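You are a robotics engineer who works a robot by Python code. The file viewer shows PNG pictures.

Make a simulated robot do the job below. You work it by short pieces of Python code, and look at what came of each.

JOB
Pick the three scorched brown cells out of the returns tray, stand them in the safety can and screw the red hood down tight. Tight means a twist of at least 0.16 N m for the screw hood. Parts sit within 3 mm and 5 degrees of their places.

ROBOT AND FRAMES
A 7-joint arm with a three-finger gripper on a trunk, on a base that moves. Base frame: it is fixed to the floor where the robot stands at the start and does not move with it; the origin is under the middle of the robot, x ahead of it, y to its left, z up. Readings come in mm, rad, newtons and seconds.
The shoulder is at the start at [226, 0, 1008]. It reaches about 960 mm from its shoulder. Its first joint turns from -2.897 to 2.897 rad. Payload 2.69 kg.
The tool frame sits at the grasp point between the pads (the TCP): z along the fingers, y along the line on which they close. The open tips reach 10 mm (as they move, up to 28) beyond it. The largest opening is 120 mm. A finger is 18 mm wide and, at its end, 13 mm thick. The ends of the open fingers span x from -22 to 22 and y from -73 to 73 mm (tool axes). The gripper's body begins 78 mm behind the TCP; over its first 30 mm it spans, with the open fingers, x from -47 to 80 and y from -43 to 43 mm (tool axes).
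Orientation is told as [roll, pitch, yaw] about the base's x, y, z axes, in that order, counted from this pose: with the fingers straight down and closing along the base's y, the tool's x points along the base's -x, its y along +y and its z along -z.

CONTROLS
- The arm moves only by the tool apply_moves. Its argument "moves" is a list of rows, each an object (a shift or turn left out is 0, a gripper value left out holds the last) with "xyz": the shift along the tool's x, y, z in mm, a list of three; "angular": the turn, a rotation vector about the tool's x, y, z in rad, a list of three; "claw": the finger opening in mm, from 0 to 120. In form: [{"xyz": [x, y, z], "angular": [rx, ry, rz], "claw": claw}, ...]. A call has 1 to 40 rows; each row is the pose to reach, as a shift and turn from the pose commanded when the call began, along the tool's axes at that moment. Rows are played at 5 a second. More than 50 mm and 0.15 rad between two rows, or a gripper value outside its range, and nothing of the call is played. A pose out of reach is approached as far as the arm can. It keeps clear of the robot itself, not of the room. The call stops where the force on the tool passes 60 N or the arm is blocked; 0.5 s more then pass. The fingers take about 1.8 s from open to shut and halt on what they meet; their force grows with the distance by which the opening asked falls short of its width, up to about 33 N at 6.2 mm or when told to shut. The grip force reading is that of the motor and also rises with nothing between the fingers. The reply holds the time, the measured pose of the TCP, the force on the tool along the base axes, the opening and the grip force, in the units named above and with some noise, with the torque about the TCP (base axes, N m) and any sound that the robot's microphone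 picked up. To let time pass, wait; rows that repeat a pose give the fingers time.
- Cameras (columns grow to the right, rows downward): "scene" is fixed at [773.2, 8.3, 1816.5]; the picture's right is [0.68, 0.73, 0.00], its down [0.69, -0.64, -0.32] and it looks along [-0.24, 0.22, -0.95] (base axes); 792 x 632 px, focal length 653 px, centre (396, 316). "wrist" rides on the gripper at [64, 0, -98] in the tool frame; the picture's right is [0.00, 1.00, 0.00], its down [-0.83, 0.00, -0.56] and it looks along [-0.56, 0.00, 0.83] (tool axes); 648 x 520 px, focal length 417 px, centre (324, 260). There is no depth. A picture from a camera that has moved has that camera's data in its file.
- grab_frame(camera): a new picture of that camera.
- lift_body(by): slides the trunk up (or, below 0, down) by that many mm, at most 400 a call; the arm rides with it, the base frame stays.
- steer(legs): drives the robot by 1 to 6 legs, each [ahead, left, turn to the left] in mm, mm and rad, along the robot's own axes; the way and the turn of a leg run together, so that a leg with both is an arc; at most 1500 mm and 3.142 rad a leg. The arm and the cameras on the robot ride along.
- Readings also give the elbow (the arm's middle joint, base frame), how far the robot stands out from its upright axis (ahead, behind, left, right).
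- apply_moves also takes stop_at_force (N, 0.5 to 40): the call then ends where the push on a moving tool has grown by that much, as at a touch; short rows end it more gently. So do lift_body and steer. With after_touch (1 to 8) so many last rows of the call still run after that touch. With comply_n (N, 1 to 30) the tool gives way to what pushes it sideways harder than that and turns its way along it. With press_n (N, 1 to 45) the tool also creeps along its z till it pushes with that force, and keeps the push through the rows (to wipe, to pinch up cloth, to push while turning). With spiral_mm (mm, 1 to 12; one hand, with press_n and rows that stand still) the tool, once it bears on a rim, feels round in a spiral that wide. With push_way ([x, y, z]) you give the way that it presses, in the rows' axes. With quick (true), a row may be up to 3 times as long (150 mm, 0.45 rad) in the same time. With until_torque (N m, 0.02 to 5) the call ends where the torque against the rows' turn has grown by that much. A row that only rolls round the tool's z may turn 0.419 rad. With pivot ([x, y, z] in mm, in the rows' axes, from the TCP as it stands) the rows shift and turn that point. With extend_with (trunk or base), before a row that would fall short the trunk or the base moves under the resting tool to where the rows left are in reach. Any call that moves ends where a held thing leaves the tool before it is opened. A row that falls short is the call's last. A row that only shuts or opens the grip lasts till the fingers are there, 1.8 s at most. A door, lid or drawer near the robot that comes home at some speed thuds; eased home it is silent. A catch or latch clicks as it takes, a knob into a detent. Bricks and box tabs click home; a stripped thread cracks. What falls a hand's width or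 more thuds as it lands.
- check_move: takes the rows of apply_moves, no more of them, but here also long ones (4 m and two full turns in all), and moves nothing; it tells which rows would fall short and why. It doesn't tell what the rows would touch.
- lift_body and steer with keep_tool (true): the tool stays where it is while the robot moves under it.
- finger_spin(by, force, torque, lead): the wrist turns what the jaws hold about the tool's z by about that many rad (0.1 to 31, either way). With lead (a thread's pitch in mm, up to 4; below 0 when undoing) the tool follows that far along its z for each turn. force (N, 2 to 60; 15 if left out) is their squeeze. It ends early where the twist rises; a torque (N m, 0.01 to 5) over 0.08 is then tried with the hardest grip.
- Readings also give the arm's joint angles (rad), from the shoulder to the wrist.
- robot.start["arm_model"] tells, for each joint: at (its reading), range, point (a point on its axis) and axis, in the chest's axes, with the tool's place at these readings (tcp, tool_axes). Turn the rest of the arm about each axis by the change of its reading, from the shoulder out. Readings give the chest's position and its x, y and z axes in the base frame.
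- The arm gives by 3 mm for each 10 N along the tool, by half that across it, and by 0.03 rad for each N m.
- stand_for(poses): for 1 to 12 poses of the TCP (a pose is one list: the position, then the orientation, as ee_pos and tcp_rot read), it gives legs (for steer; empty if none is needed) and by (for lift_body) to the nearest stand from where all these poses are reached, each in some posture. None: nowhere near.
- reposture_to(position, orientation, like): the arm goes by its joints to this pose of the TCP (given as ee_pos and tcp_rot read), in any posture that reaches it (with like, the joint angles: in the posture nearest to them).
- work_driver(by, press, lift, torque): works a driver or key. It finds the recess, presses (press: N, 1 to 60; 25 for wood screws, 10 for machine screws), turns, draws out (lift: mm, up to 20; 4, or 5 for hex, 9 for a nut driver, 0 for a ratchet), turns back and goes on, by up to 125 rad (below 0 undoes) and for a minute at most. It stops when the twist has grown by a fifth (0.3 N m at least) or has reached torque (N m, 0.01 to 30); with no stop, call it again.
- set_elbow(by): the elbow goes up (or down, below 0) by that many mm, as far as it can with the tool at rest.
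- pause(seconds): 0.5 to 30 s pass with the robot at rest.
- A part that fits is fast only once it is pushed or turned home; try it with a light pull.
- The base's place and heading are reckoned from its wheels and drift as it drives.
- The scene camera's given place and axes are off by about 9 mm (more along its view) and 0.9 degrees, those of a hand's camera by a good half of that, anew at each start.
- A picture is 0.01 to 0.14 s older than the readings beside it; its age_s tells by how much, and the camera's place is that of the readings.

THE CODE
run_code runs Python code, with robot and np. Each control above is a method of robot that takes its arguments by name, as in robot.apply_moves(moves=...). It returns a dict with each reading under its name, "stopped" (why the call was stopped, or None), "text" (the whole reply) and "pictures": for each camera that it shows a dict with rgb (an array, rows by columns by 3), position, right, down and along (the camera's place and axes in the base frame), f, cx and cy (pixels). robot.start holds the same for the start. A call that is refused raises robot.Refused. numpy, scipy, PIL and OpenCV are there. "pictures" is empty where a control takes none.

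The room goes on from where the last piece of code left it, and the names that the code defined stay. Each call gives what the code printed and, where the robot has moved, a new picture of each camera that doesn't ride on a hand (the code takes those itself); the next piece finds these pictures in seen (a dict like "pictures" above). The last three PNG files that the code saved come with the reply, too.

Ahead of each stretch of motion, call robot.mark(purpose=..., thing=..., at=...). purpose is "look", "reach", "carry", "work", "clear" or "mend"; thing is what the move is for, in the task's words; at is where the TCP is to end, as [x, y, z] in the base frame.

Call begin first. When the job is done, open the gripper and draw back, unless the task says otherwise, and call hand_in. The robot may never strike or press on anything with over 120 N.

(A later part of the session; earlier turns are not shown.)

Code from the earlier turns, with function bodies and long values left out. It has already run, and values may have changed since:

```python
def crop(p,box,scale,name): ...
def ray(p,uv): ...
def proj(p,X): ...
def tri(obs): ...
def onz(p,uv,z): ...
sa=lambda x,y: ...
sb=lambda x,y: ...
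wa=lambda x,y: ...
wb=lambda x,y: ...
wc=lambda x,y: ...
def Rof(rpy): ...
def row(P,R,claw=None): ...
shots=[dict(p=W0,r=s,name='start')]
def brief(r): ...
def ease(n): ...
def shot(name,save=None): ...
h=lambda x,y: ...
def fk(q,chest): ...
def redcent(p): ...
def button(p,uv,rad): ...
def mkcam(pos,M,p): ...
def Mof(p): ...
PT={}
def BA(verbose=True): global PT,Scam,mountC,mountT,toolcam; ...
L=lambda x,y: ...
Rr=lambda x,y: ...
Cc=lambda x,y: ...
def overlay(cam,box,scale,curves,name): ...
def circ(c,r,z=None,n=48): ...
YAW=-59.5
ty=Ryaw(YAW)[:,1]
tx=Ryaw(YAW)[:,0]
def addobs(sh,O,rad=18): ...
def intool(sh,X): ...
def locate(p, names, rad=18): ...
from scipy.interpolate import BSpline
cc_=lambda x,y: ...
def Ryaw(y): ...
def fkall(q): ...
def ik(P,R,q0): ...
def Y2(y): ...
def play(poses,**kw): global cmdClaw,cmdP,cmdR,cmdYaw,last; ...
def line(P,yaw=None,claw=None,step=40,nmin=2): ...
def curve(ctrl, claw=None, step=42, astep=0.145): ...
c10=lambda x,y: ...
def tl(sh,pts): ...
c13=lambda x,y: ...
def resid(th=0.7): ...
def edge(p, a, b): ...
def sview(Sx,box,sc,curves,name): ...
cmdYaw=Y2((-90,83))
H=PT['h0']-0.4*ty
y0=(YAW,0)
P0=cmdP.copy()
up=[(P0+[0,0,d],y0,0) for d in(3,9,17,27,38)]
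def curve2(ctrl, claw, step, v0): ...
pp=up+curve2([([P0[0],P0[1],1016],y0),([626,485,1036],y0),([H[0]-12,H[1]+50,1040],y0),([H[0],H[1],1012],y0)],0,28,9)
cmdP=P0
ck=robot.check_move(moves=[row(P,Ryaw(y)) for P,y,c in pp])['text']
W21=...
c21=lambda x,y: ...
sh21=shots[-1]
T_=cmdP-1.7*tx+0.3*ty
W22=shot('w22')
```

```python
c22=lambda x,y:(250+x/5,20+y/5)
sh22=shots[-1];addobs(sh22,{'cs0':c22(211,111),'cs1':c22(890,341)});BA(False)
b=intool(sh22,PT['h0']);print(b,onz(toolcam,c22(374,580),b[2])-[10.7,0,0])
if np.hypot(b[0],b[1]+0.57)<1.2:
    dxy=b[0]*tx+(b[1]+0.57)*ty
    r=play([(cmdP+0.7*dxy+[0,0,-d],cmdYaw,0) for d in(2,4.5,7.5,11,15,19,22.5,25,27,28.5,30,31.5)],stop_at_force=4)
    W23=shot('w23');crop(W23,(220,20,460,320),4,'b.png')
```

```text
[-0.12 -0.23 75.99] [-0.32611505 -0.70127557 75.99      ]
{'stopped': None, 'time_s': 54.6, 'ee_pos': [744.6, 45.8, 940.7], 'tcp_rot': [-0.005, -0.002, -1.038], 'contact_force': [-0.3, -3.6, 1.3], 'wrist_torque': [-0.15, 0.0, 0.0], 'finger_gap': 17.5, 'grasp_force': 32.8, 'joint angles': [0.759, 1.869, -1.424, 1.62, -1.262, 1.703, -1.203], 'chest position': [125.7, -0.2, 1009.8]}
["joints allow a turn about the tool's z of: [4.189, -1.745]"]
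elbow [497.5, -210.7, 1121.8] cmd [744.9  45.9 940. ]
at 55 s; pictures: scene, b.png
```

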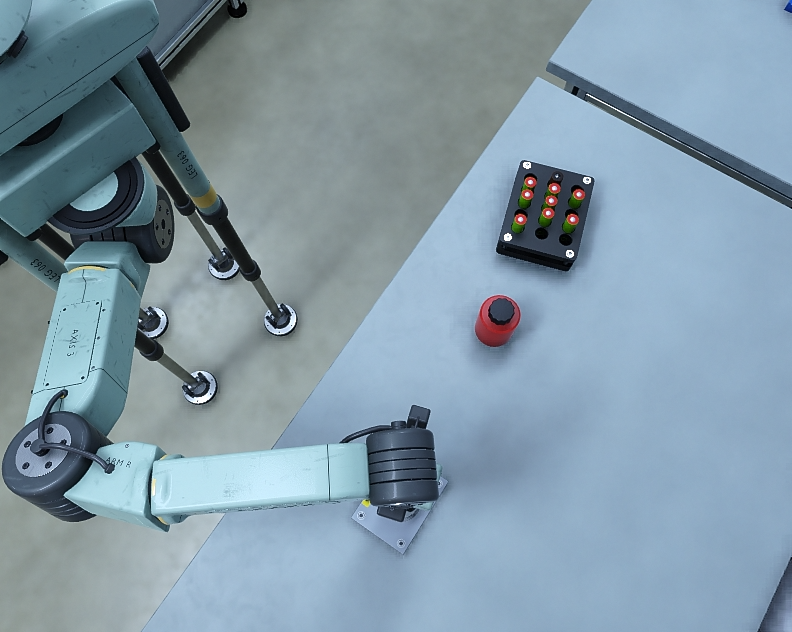

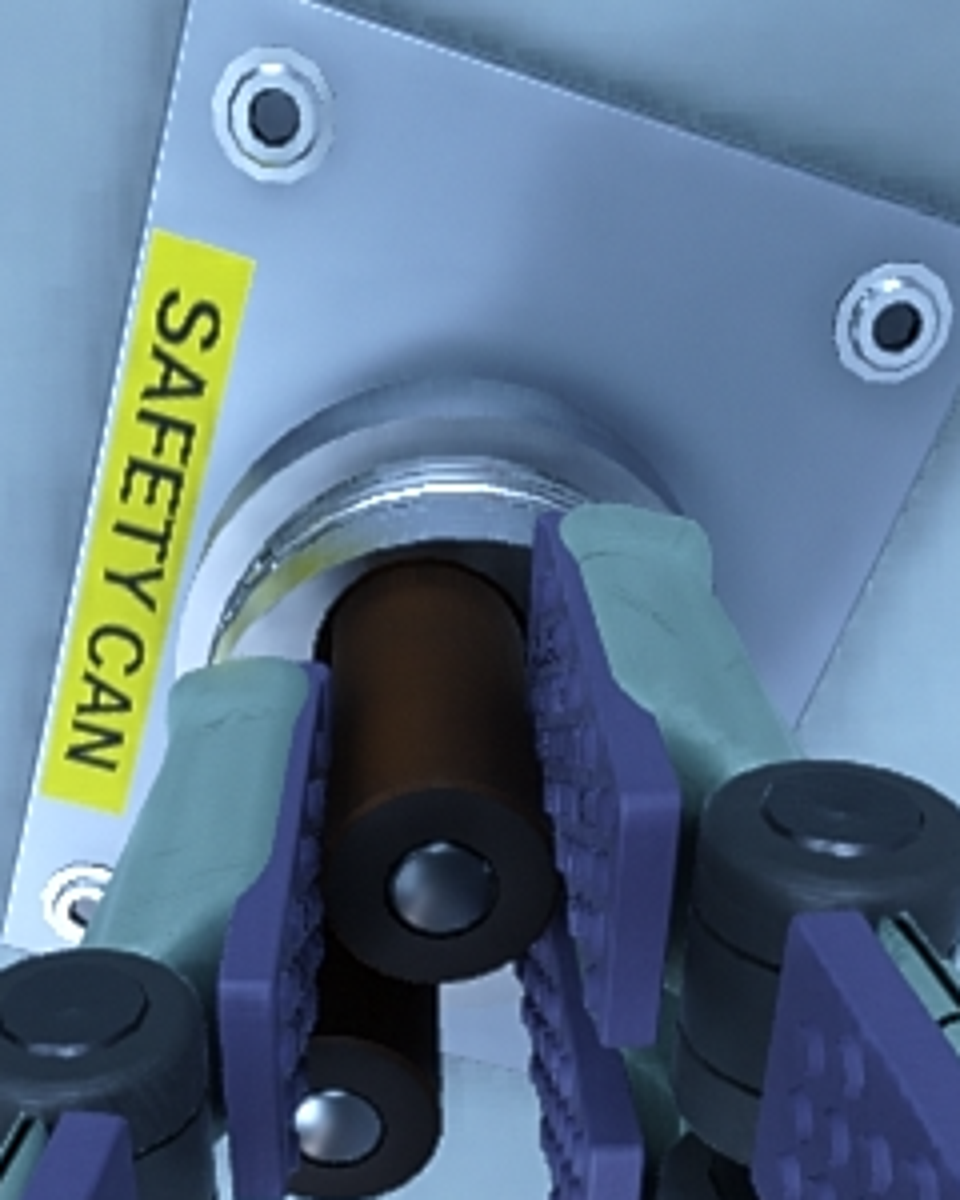

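```python
c23=lambda x,y:(220+x/4,20+y/4)
addobs(shots[-1],{'cs0':c23(274,118),'cs1':c23(897,326)})
robot.mark(purpose='clear',thing='second scorched brown cell',at=[745,46,985])
r=play([(cmdP,cmdYaw,26)])
W24=shot('w24');crop(W24,(220,20,460,320),4,'b.png')
robot.mark(purpose='reach',thing='third scorched brown cell',at=[564.6,548,936.5])
B_=PT['bB']+0.4*ty;P0=cmdP.copy();print(B_)
pp=curve([([P0[0],P0[1],975],y0),([P0[0],P0[1],1015],y0),([B_[0]+10,B_[1]-28,1020],y0),([B_[0],B_[1],966],y0)],claw=26,step=42)
print(len(pp),[p[0].round().tolist() for p in pp])
r=play(pp)
W25=shot('w25','a.png');o=locate(W25,['g23','g13','g12'])
```

```text
{'stopped': None, 'time_s': 55.3, 'ee_pos': [744.4, 47.0, 938.6], 'tcp_rot': [0.001, 0.0, -1.037], 'contact_force': [0.0, -0.1, 0.0], 'wrist_torque': [0.01, -0.02, 0.01], 'finger_gap': 26.6, 'grasp_force': 0.1, 'joint angles': [0.763, 1.868, -1.422, 1.625, -1.265, 1.695, -1.201], 'chest position': [125.7, 0.1, 1009.8]}
['mean force: [-0.62, -1.67, 0.47]', "joints allow a turn about the tool's z of: [4.189, -1.745]"]
elbow [498.3, -211.9, 1119.2] cmd [744.9  45.9 940. ]
[564.71700806 548.01231218 920.54432425]
21 [[745.0, 46.0, 943.0], [745.0, 46.0, 953.0], [745.0, 46.0, 969.0], [745.0, 46.0, 992.0], [737.0, 68.0, 1006.0], [725.0, 101.0, 1010.0], [711.0, 140.0, 1013.0], [697.0, 178.0, 1015.0], [684.0, 217.0, 1016.0], [670.0, 256.0, 1017.0], [656.0, 294.0, 1018.0], [642.0, 333.0, 1017.0], [628.0, 372.0, 1016.0], [614.0, 410.0, 1014.0], [600.0, 448.0, 1009.0], [588.0, 482.0, 1003.0], [579.0, 508.0, 995.0], [572.0, 528.0, 986.0], [567.0, 540.0, 976.0], [565.0, 546.0, 969.0], [565.0, 548.0, 966.0]]
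{'stopped': None, 'time_s': 59.9, 'ee_pos': [562.6, 548.8, 966.2], 'tcp_rot': [0.001, 0.0, -1.037], 'contact_force': [-0.8, 0.2, 0.2], 'wrist_torque': [-0.04, 0.01, 0.0], 'finger_gap': 26.6, 'grasp_force': 0.1, 'joint angles': [-0.52, 1.92, -1.614, 0.955, -1.26, 1.735, -0.609], 'chest position': [127.1, 0.1, 1009.6]}
["joints allow a turn about the tool's z of: [3.665, -2.269]"]
elbow [501.8, 198.4, 1131.6] cmd [564.7 548.  966. ]
g23 tool [-24.13  39.4   45.19] err [0.02 0.05 0.  ]
g13 tool [-24.01   0.86  45.12] err [-0.27  0.13  0.  ]
g12 tool [-46.5    1.02  45.11] err [-0.2   0.18  0.  ]
at 60 s; pictures: scene, b.png, a.png
```

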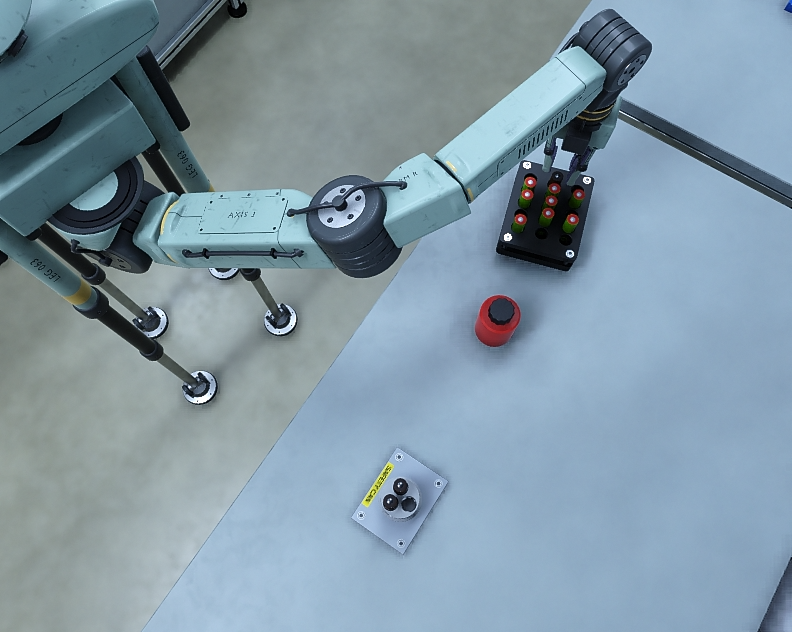

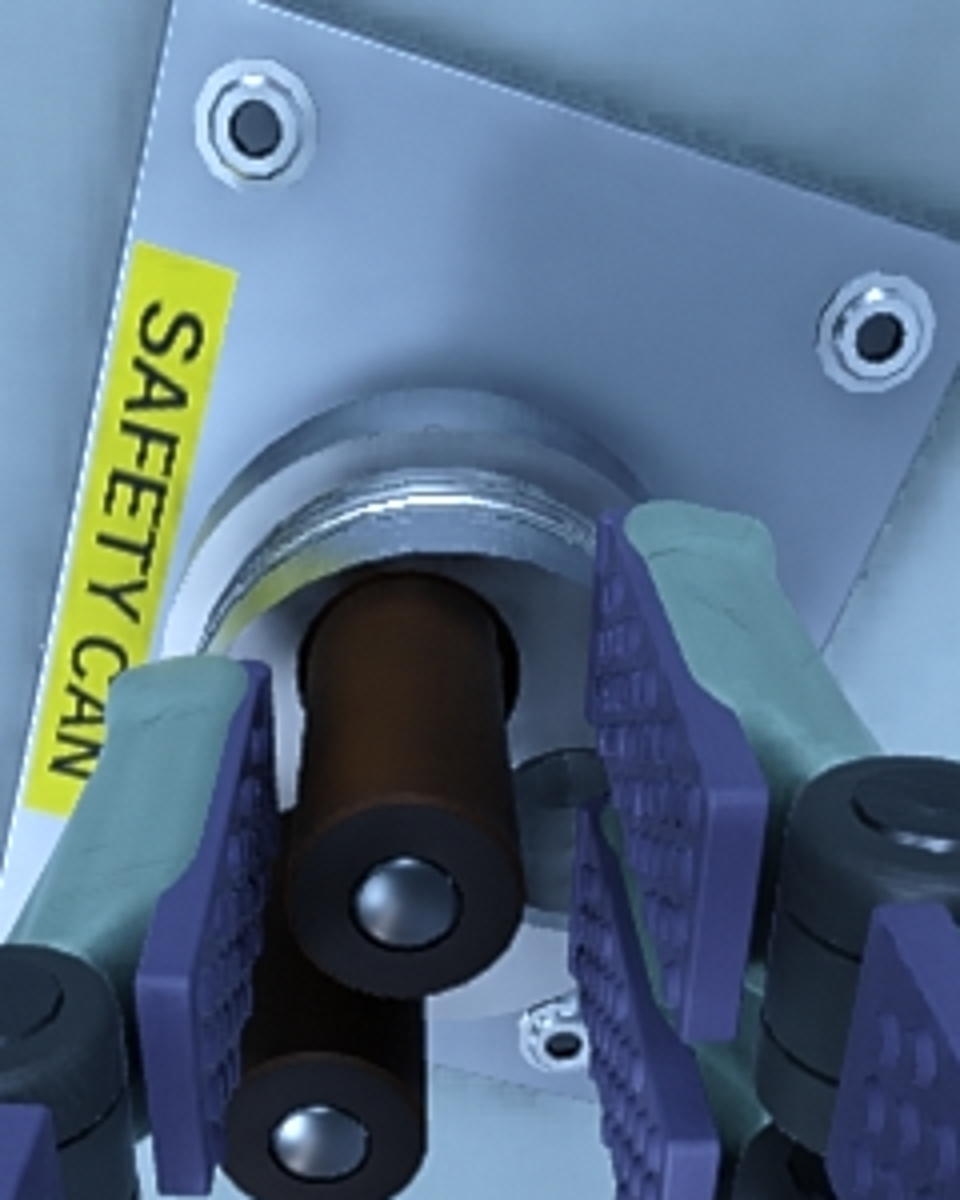

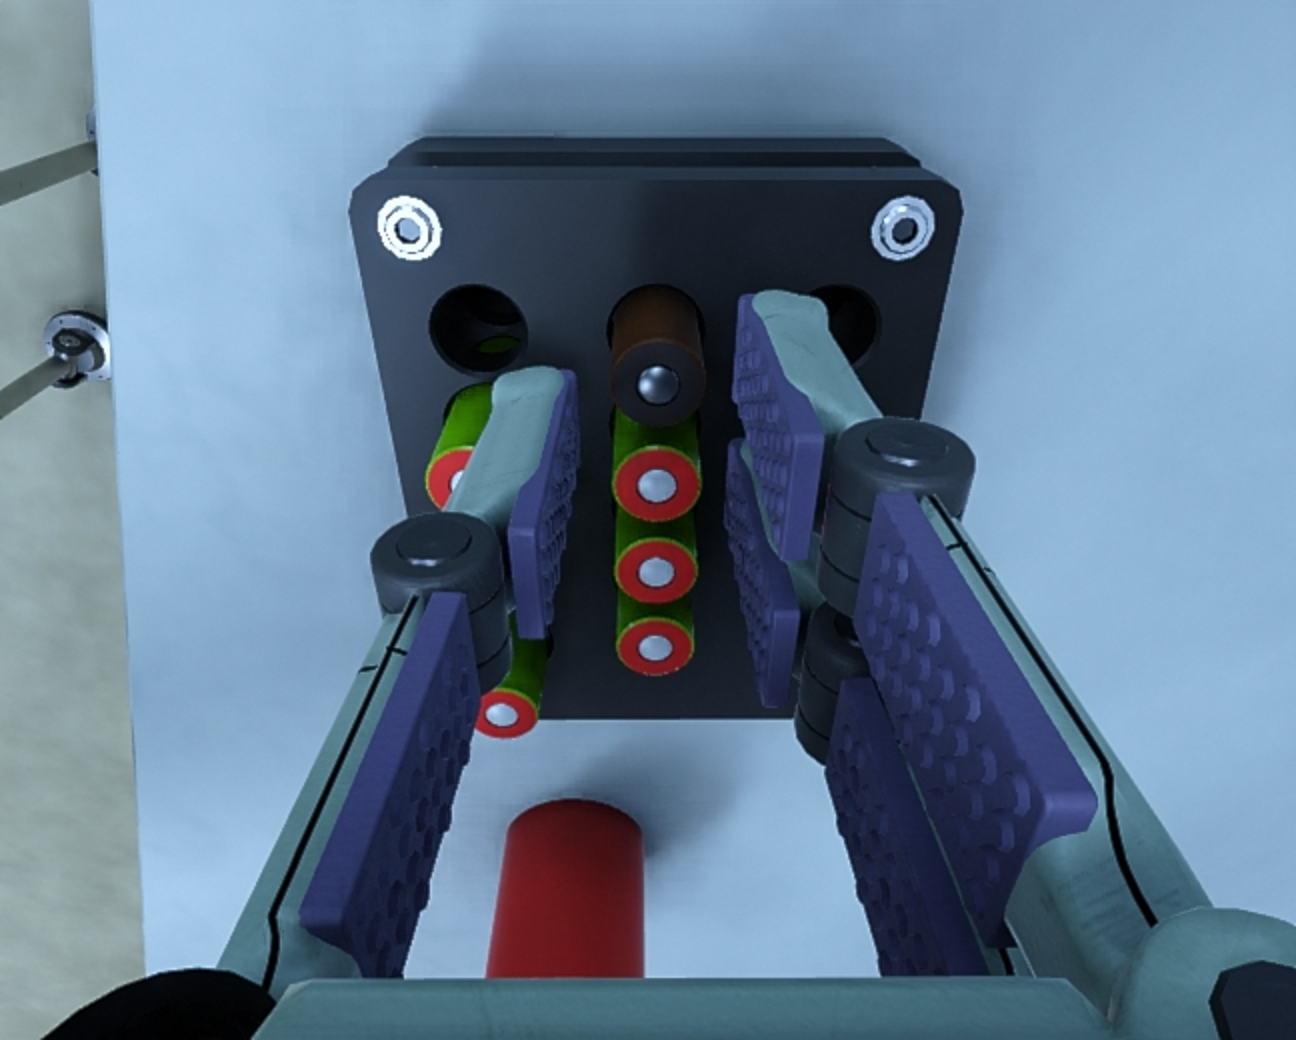

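```python
T_=cmdP-0.3*tx;T_[2]=936.5
r=play(line(T_,step=12),stop_at_force=6)
W26=shot('w26');crop(W26,(200,110,460,370),4,'a.png');o=locate(W26,['g13','g12'])
```

```text
{'stopped': None, 'time_s': 61.5, 'ee_pos': [563.7, 547.4, 936.5], 'tcp_rot': [0.001, 0.0, -1.037], 'contact_force': [0.5, 0.5, 0.4], 'wrist_torque': [0.02, 0.0, 0.01], 'finger_gap': 26.6, 'grasp_force': 0.2, 'joint angles': [-0.494, 1.885, -1.627, 1.018, -1.276, 1.688, -0.585], 'chest position': [127.1, 0.1, 1009.6]}
["joints allow a turn about the tool's z of: [3.665, -2.443]"]
elbow [511.3, 193.8, 1120.2] cmd [564.9 547.8 936.5]
g13 tool [-22.82   0.97  15.42] err [ 0.29 -0.21  0.  ]
g12 tool [-45.34   1.15  15.41] err [ 0.4  -0.18  0.  ]
at 62 s; pictures: scene, a.png
```

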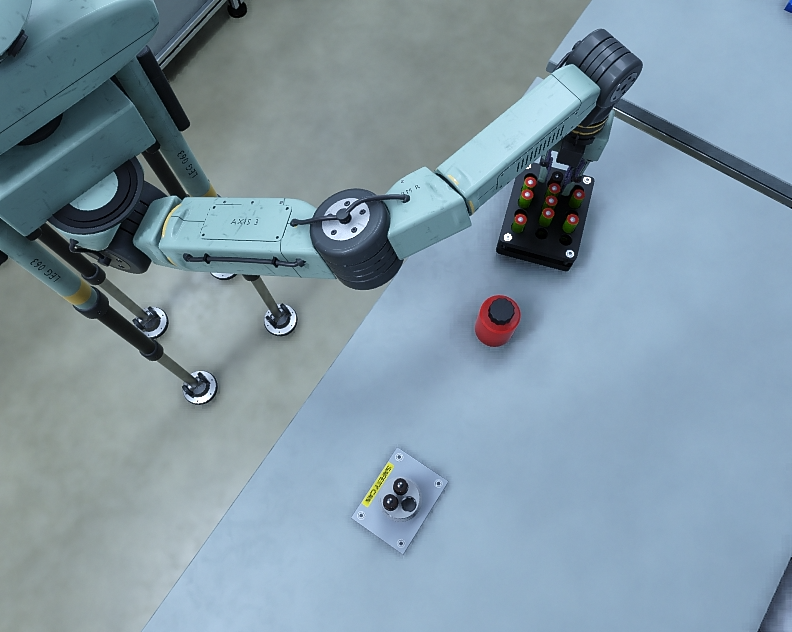

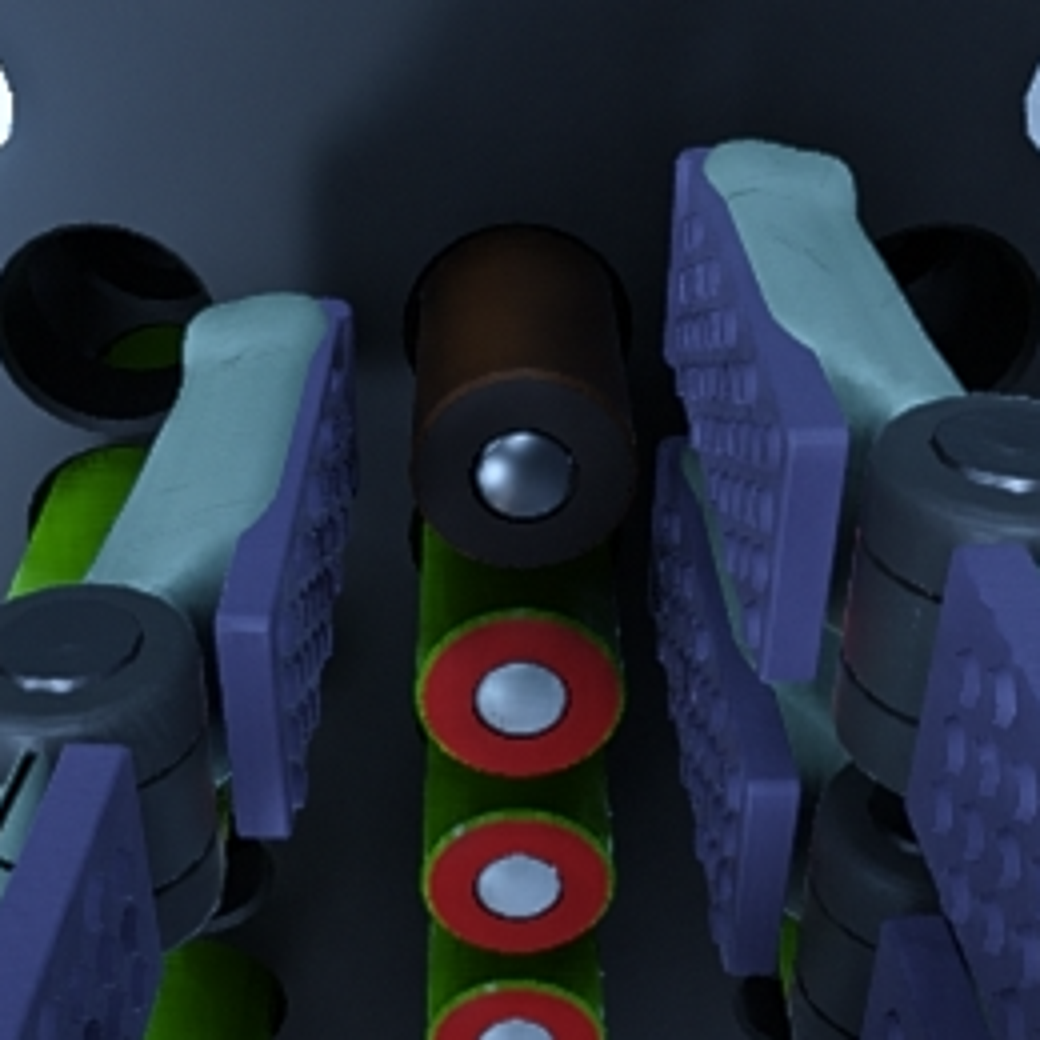

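```python
T_=cmdP+1.0*ty
r=play([(T_,cmdYaw,23),(T_,cmdYaw,0)])
W27=shot('w27');crop(W27,(200,110,460,370),4,'a.png');o=locate(W27,['g13','g12'])
if 16.8<r['finger_gap']<18.2 and np.linalg.norm(r['contact_force'])<4:
    robot.mark(purpose='carry',thing='third scorched brown cell',at=[768,40,964])
    r=play([(cmdP+[0,0,d],cmdYaw,0) for d in(1.5,5,10,16,23,28)])
    W28=shot('w28');crop(W28,(200,110,460,370),4,'b.png');o=locate(W28,['g12'])
```

```text
{'stopped': None, 'time_s': 62.5, 'ee_pos': [564.4, 548.0, 936.1], 'tcp_rot': [0.001, 0.0, -1.037], 'contact_force': [0.3, 0.0, 0.4], 'wrist_torque': [0.01, -0.03, 0.02], 'finger_gap': 17.3, 'grasp_force': 32.9, 'joint angles': [-0.496, 1.883, -1.627, 1.011, -1.278, 1.688, -0.588], 'chest position': [127.1, 0.1, 1009.6]}
["joints allow a turn about the tool's z of: [3.665, -2.443]"]
elbow [511.3, 193.8, 1120.2] cmd [565.7 548.3 936.5]
g13 tool [-22.77  -1.33  15.02] err [-1.01 -0.74  0.  ]
g12 tool [-45.14   0.13  15.01] err [0.13 0.08 0.  ]
{'stopped': None, 'time_s': 64.1, 'ee_pos': [566.6, 548.4, 964.1], 'tcp_rot': [0.0, 0.002, -1.037], 'contact_force': [-0.3, -0.4, -0.3], 'wrist_torque': [0.0, 0.04, -0.04], 'finger_gap': 17.3, 'grasp_force': 33.2, 'joint angles': [-0.517, 1.916, -1.611, 0.955, -1.264, 1.735, -0.613], 'chest position': [127.1, 0.1, 1009.6]}
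["joints allow a turn about the tool's z of: [3.665, -2.269]"]
elbow [502.2, 199.1, 1130.5] cmd [565.7 548.3 964.5]
g12 tool [-44.5   -0.37  42.92] err [1.51 0.84 0.  ]
at 64 s; pictures: scene, a.png, b.png
```

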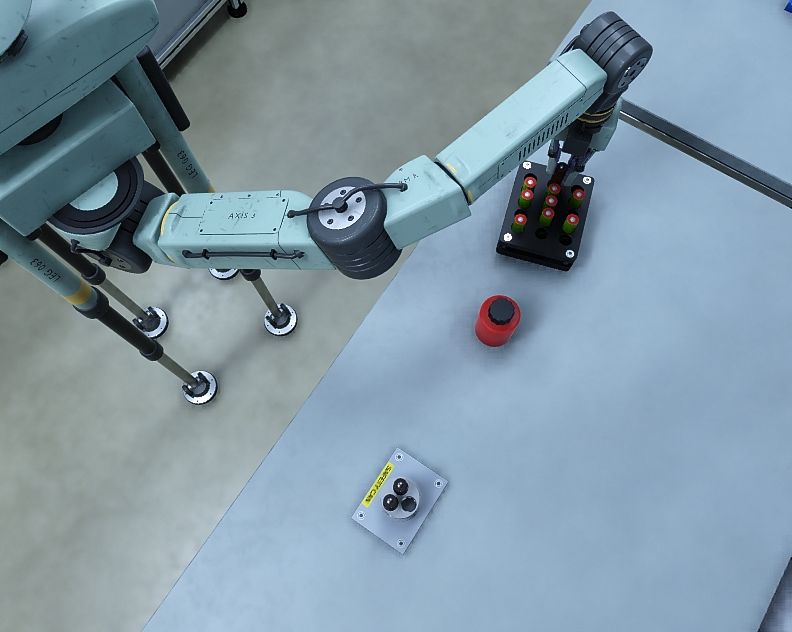

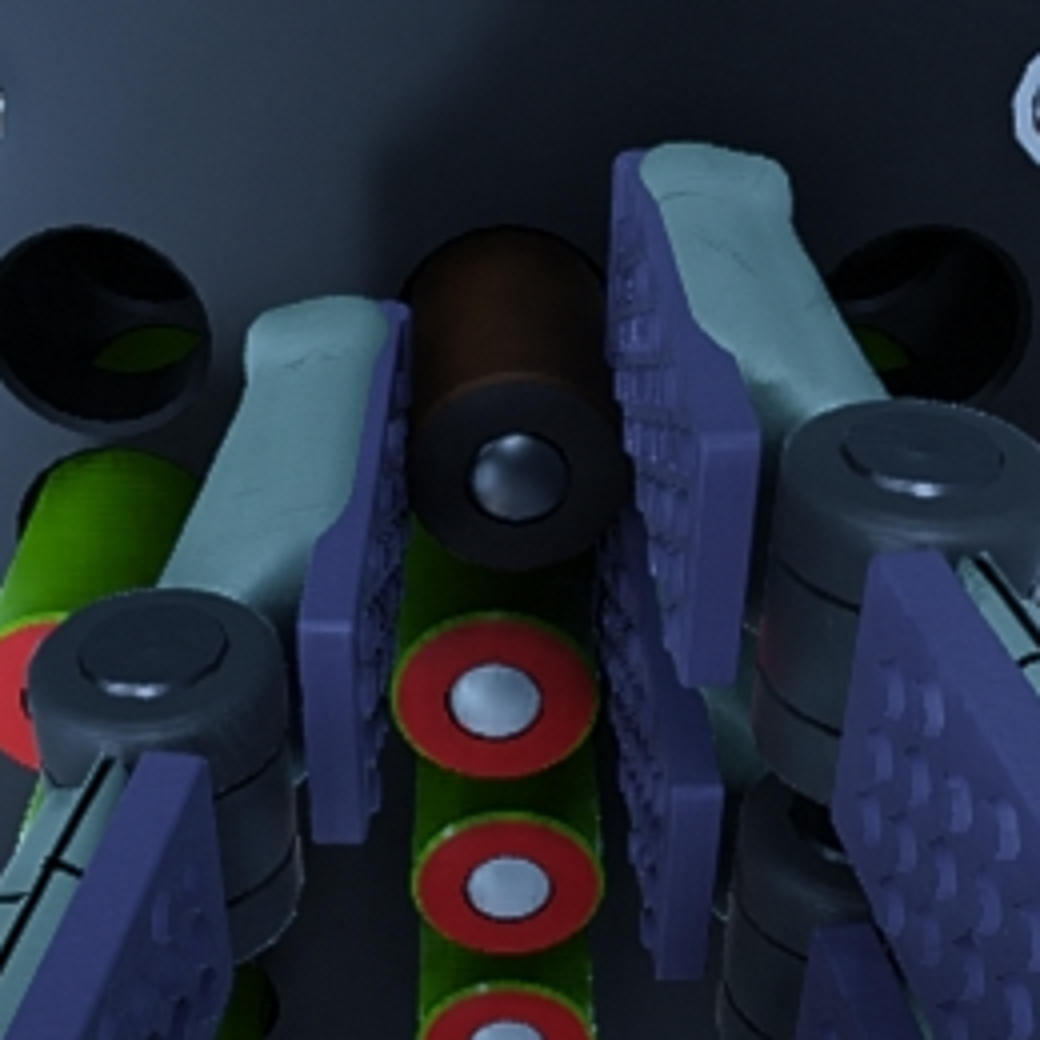

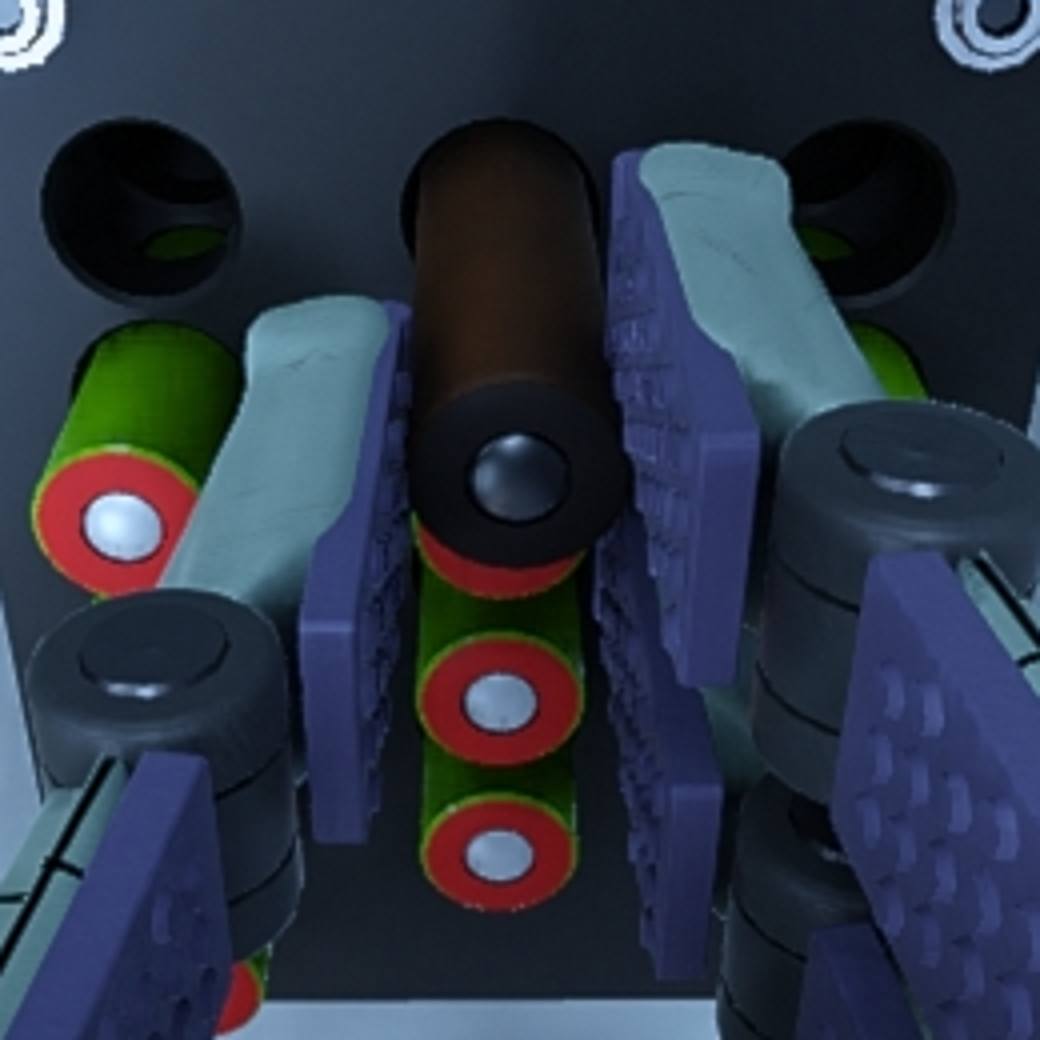

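```python
H=PT['h1']+0.4*ty;P0=cmdP.copy()
up=[(P0+[0,0,d],y0,0) for d in(3,9,18,29,41)]
cmdP=P0+[0,0,41]
pp=up+curve2([([P0[0],P0[1],1028],y0),([578,505,1045],y0),([H[0]-14,H[1]+50,1048],y0),([H[0],H[1],1024],y0)],0,25,9)
cmdP=P0
ck=robot.check_move(moves=[row(P,Ryaw(y)) for P,y,c in pp])['text'];print(len(pp),ck)
if ck.startswith('every') and len(pp)<=40:
    r=play(pp)
    W29=shot('w29');crop(W29,(230,10,430,270),5,'b.png')
```

```text
33 every row is in reach
{'stopped': None, 'time_s': 71.0, 'ee_pos': [768.1, 43.4, 1021.8], 'tcp_rot': [-0.003, -0.002, -1.037], 'contact_force': [0.0, -0.9, -0.2], 'wrist_torque': [0.01, 0.0, 0.0], 'finger_gap': 17.3, 'grasp_force': 32.9, 'joint angles': [0.672, 1.925, -1.316, 1.389, -1.255, 1.873, -1.292], 'chest position': [126.0, 0.7, 1008.8]}
["joints allow a turn about the tool's z of: [4.363, -1.745]"]
elbow [509.4, -182.6, 1143.6] cmd [ 768.    39.9 1024. ]
at 71 s; pictures: scene, b.png
```

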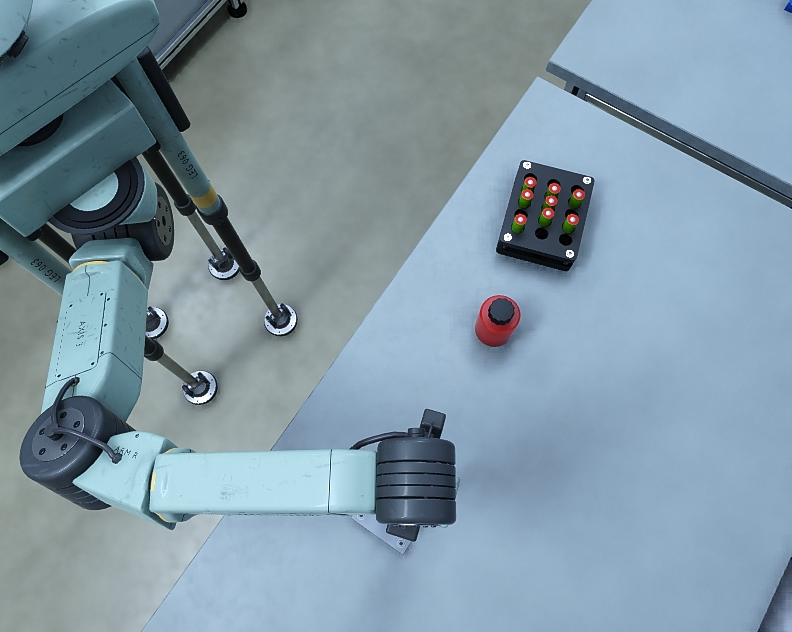

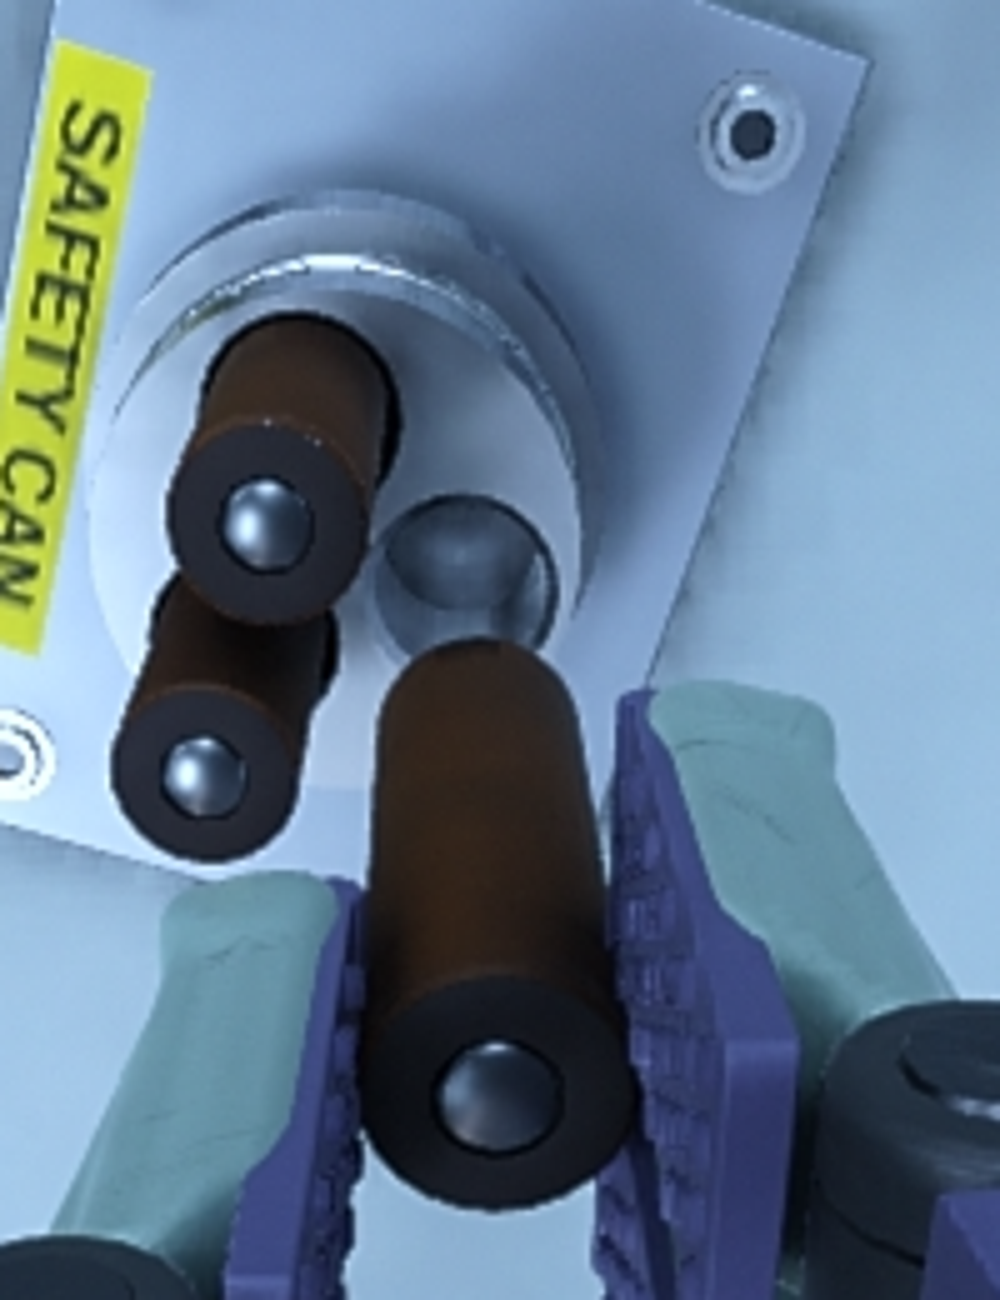

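```python
c29=lambda x,y:(230+x/5,10+y/5)
sh29=shots[-1]
addobs(sh29,{'cs1':c29(752,134),'cs2':c29(4,759),'h1':c29(465,593)})
BA(False)
print([PT[k].round(1) for k in('h0','h1','h2','cs0')],sh29['P'])
print('top',onz(toolcam,c29(499,1097),15.6));foot=onz(toolcam,c29(480,637),80.1)-[9,0,0];print('foot',foot)
print('bore',intool(sh29,PT['h1']),intool(sh29,onz(sh29['cam'],c29(465,593),PT['h0'][2])))
print('tops',onz(sh29['cam'],c29(267,525),934),onz(sh29['cam'],c29(205,776),934))
```

```text
[array([743.9,  46.6, 893.8]), array([767.9,  39.9, 893.8]), array([749.8,  22.2, 893.7]), array([709.3,  75. , 857.7])] [ 768.10837099   43.06691831 1021.75245811]
top [-0.5834599   0.50219638 15.6       ]
foot [-0.56106381 -0.14330414 80.1       ]
bore [ -2.28  -1.4  127.98] [ -2.15  -1.17 128.01]
tops [743.61582061  46.7171116  934.        ] [749.46435842  23.10782749 934.        ]
at 71 s; pictures: none, as the robot has not moved
```

```python
T_=cmdP-0.2*ty;T_[2]=980.5
r=play(line(T_,claw=0,step=12),stop_at_force=3)
W30=shot('w30');crop(W30,(230,10,430,270),5,'b.png')
```

```text
{'stopped': None, 'time_s': 73.3, 'ee_pos': [767.4, 41.0, 979.8], 'tcp_rot': [-0.003, -0.002, -1.037], 'contact_force': [0.0, -0.8, 0.0], 'wrist_torque': [0.0, 0.01, 0.0], 'finger_gap': 17.3, 'grasp_force': 33.0, 'joint angles': [0.7, 1.866, -1.353, 1.471, -1.292, 1.812, -1.265], 'chest position': [126.1, 0.7, 1008.8]}
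["joints allow a turn about the tool's z of: [4.363, -1.745]"]
elbow [509.7, -192.2, 1120.7] cmd [767.9  39.8 980.5]
at 73 s; pictures: scene, b.png
```

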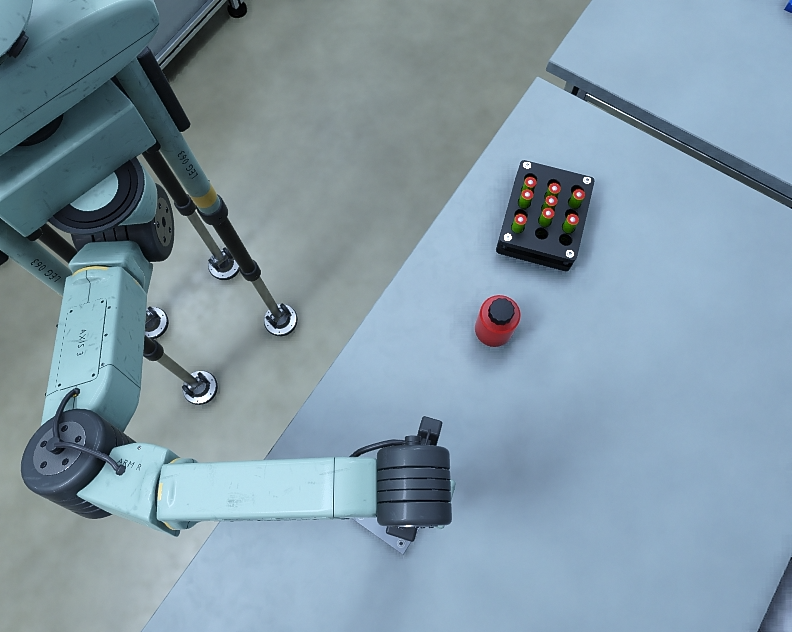

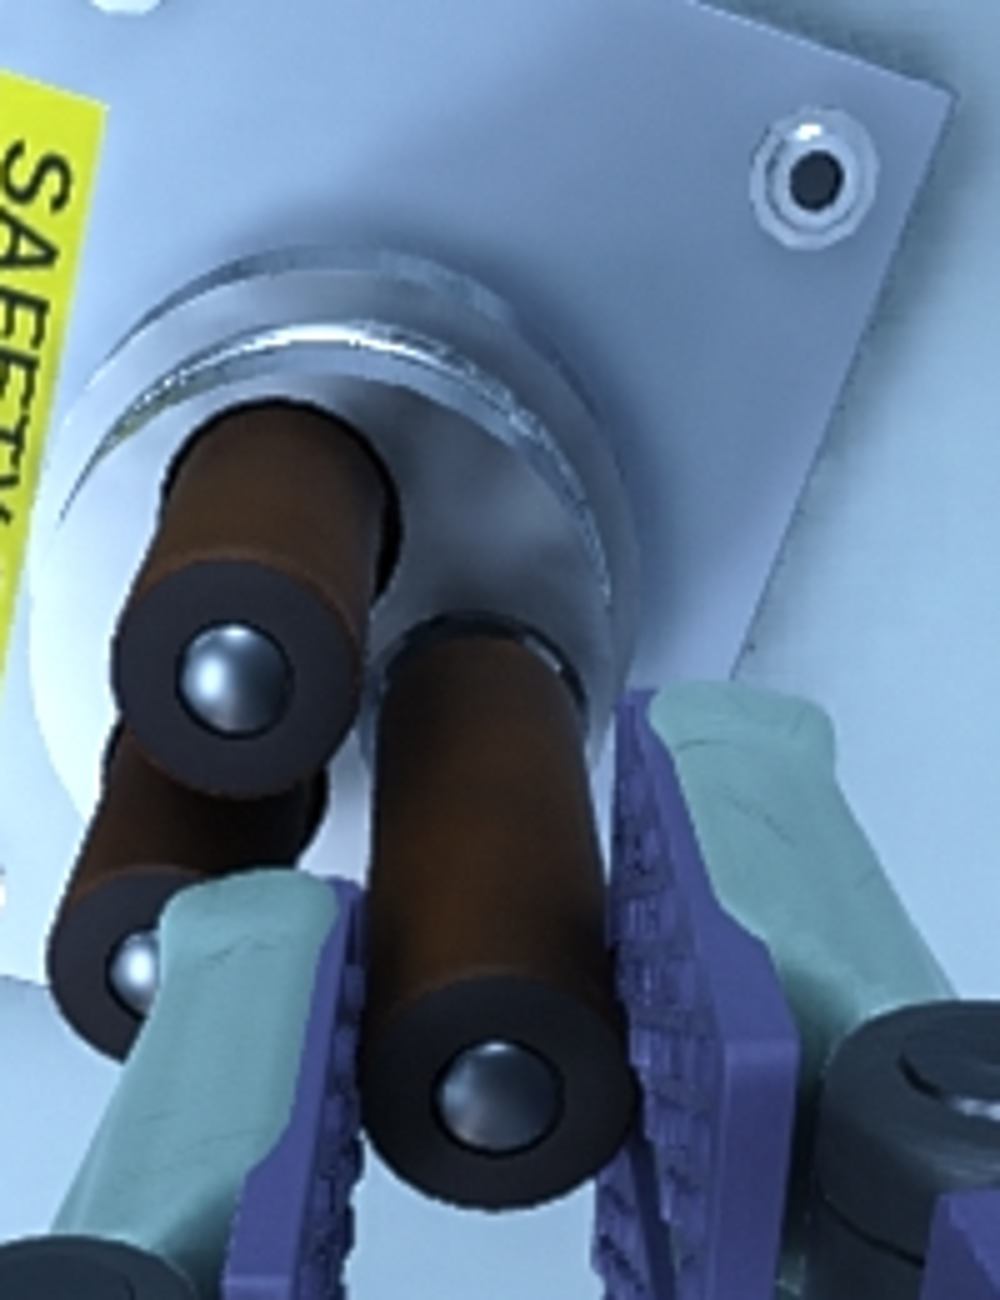

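```python
sh30=shots[-1];addobs(sh30,{'cs1':c29(817,180),'gT0':c29(235,680)},20);sh29['obs']['gT0']=c29(267,525);sh30['obs']['gT0']=c29(235,680)
BA(False)
b=intool(sh30,PT['h1']);print(b,onz(toolcam,c29(472,611),b[2])-[10.7,0,0],PT['gT0'],intool(sh30,PT['gT0']))
e_=b[:2]-foot[:2];print(e_)
if np.linalg.norm(e_)<1.5:
    dxy=e_[0]*tx+e_[1]*ty
    r=play([(cmdP+0.8*dxy+[0,0,-d],cmdYaw,0) for d in(1.5,4,6.5,9,11.5,13.5,15,16)],stop_at_force=3)
    W31=shot('w31');crop(W31,(230,10,430,270),5,'b.png')
```

```text
[-2.15 -0.51 85.25] [-1.59231437 -0.81339939 85.25      ] [744.43239512  42.325056   921.15175862] [ 12.15 -19.39  58.08]
[-1.58893619 -0.36669586]
at 73 s; pictures: none, as the robot has not moved
```

```python
for x in(sh29,sh30):x['obs']['cT0']=x['obs'].pop('gT0')
BA(False)
b=intool(sh30,PT['h1']);b2=onz(toolcam,c29(472,611),b[2])-[10.7,0,0];print(b,b2,PT['cT0'],intool(sh30,PT['cT0']))
e_=(b[:2]+b2[:2])/2-foot[:2];print(e_)
if np.linalg.norm(e_)<1.5:
    dxy=e_[0]*tx+e_[1]*ty
    r=play([(cmdP+0.8*dxy+[0,0,-d],cmdYaw,0) for d in(1.5,4,6.5,9,11.5,13.5,15,16)],stop_at_force=3)
    W31=shot('w31');crop(W31,(230,10,430,270),5,'b.png')
```

```text
[-1.31 -0.23 85.95] [-1.79800422 -0.80369982 85.95      ] [742.91921753  48.98103552 942.52014586] [ 19.21 -17.16  37.27]
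[-0.99293829 -0.37354578]
{'stopped': None, 'time_s': 75.2, 'ee_pos': [767.5, 39.9, 961.7], 'tcp_rot': [-0.003, -0.004, -1.037], 'contact_force': [0.6, -0.9, -0.8], 'wrist_torque': [-0.01, 0.04, -0.03], 'finger_gap': 17.3, 'grasp_force': 33.0, 'joint angles': [0.709, 1.845, -1.368, 1.496, -1.309, 1.789, -1.26], 'chest position': [126.0, 0.7, 1008.8]}
["joints allow a turn about the tool's z of: [4.363, -1.745]"]
elbow [507.7, -201.6, 1114.7] cmd [768.   38.9 964.5]
at 75 s; pictures: scene, b.png
```

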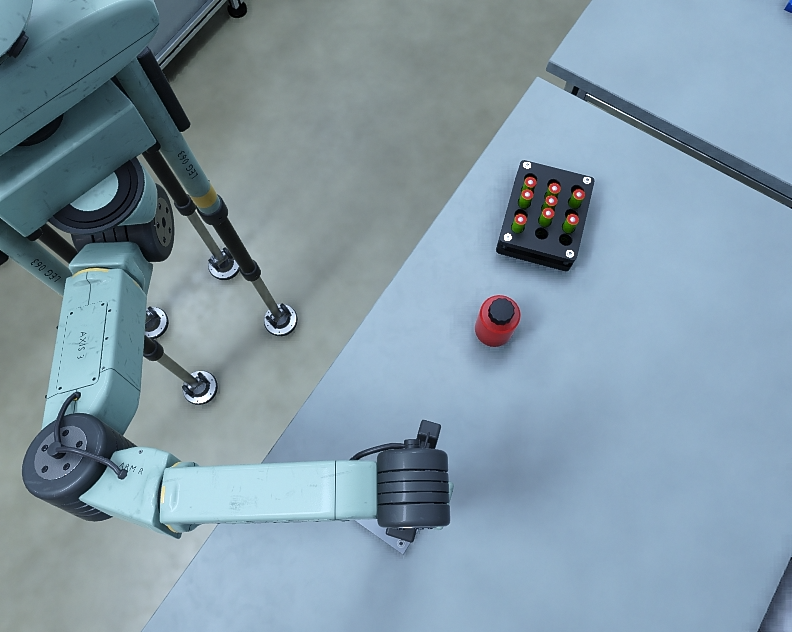

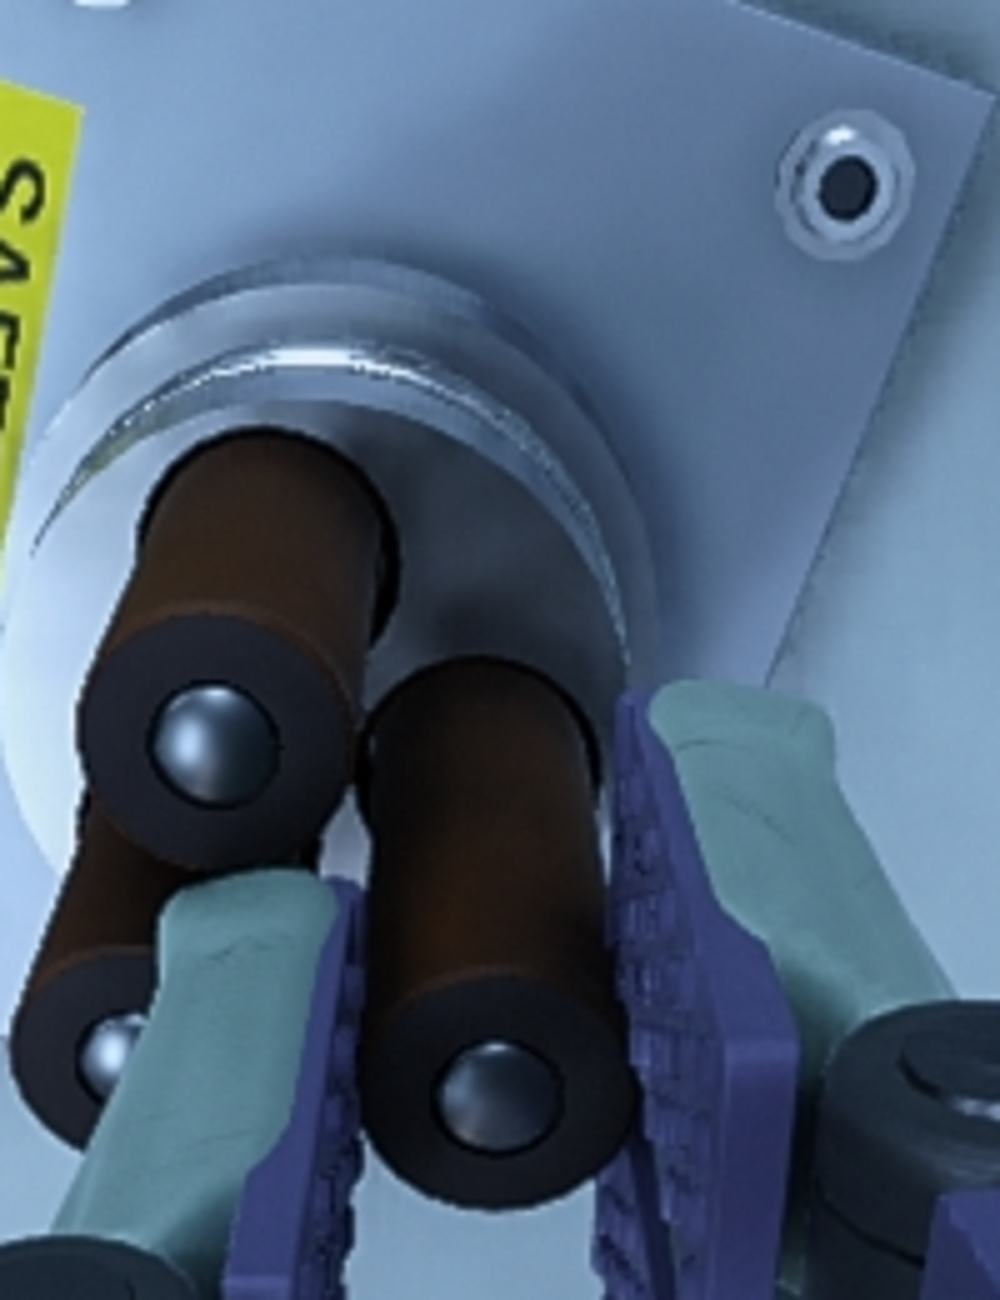

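```python
for x in(sh29,sh30):x['obs'].pop('cT0')
robot.mark(purpose='clear',thing='third scorched brown cell',at=[768,39,964])
r=play([(cmdP,cmdYaw,22)])
W32=shot('w32');crop(W32,(230,10,430,270),5,'b.png')
```

```text
{'stopped': None, 'time_s': 75.8, 'ee_pos': [767.4, 39.9, 961.9], 'tcp_rot': [-0.003, -0.002, -1.037], 'contact_force': [1.1, -0.8, 1.1], 'wrist_torque': [0.01, 0.01, 0.01], 'finger_gap': 22.2, 'grasp_force': 0.0, 'joint angles': [0.709, 1.845, -1.368, 1.496, -1.309, 1.789, -1.26], 'chest position': [126.0, 0.7, 1008.8]}
['mean force: [-0.13, 0.35, -0.26]', "joints allow a turn about the tool's z of: [4.363, -1.745]"]
elbow [507.7, -201.6, 1114.7] cmd [768.   38.9 964.5]
at 76 s; pictures: scene, b.png
```

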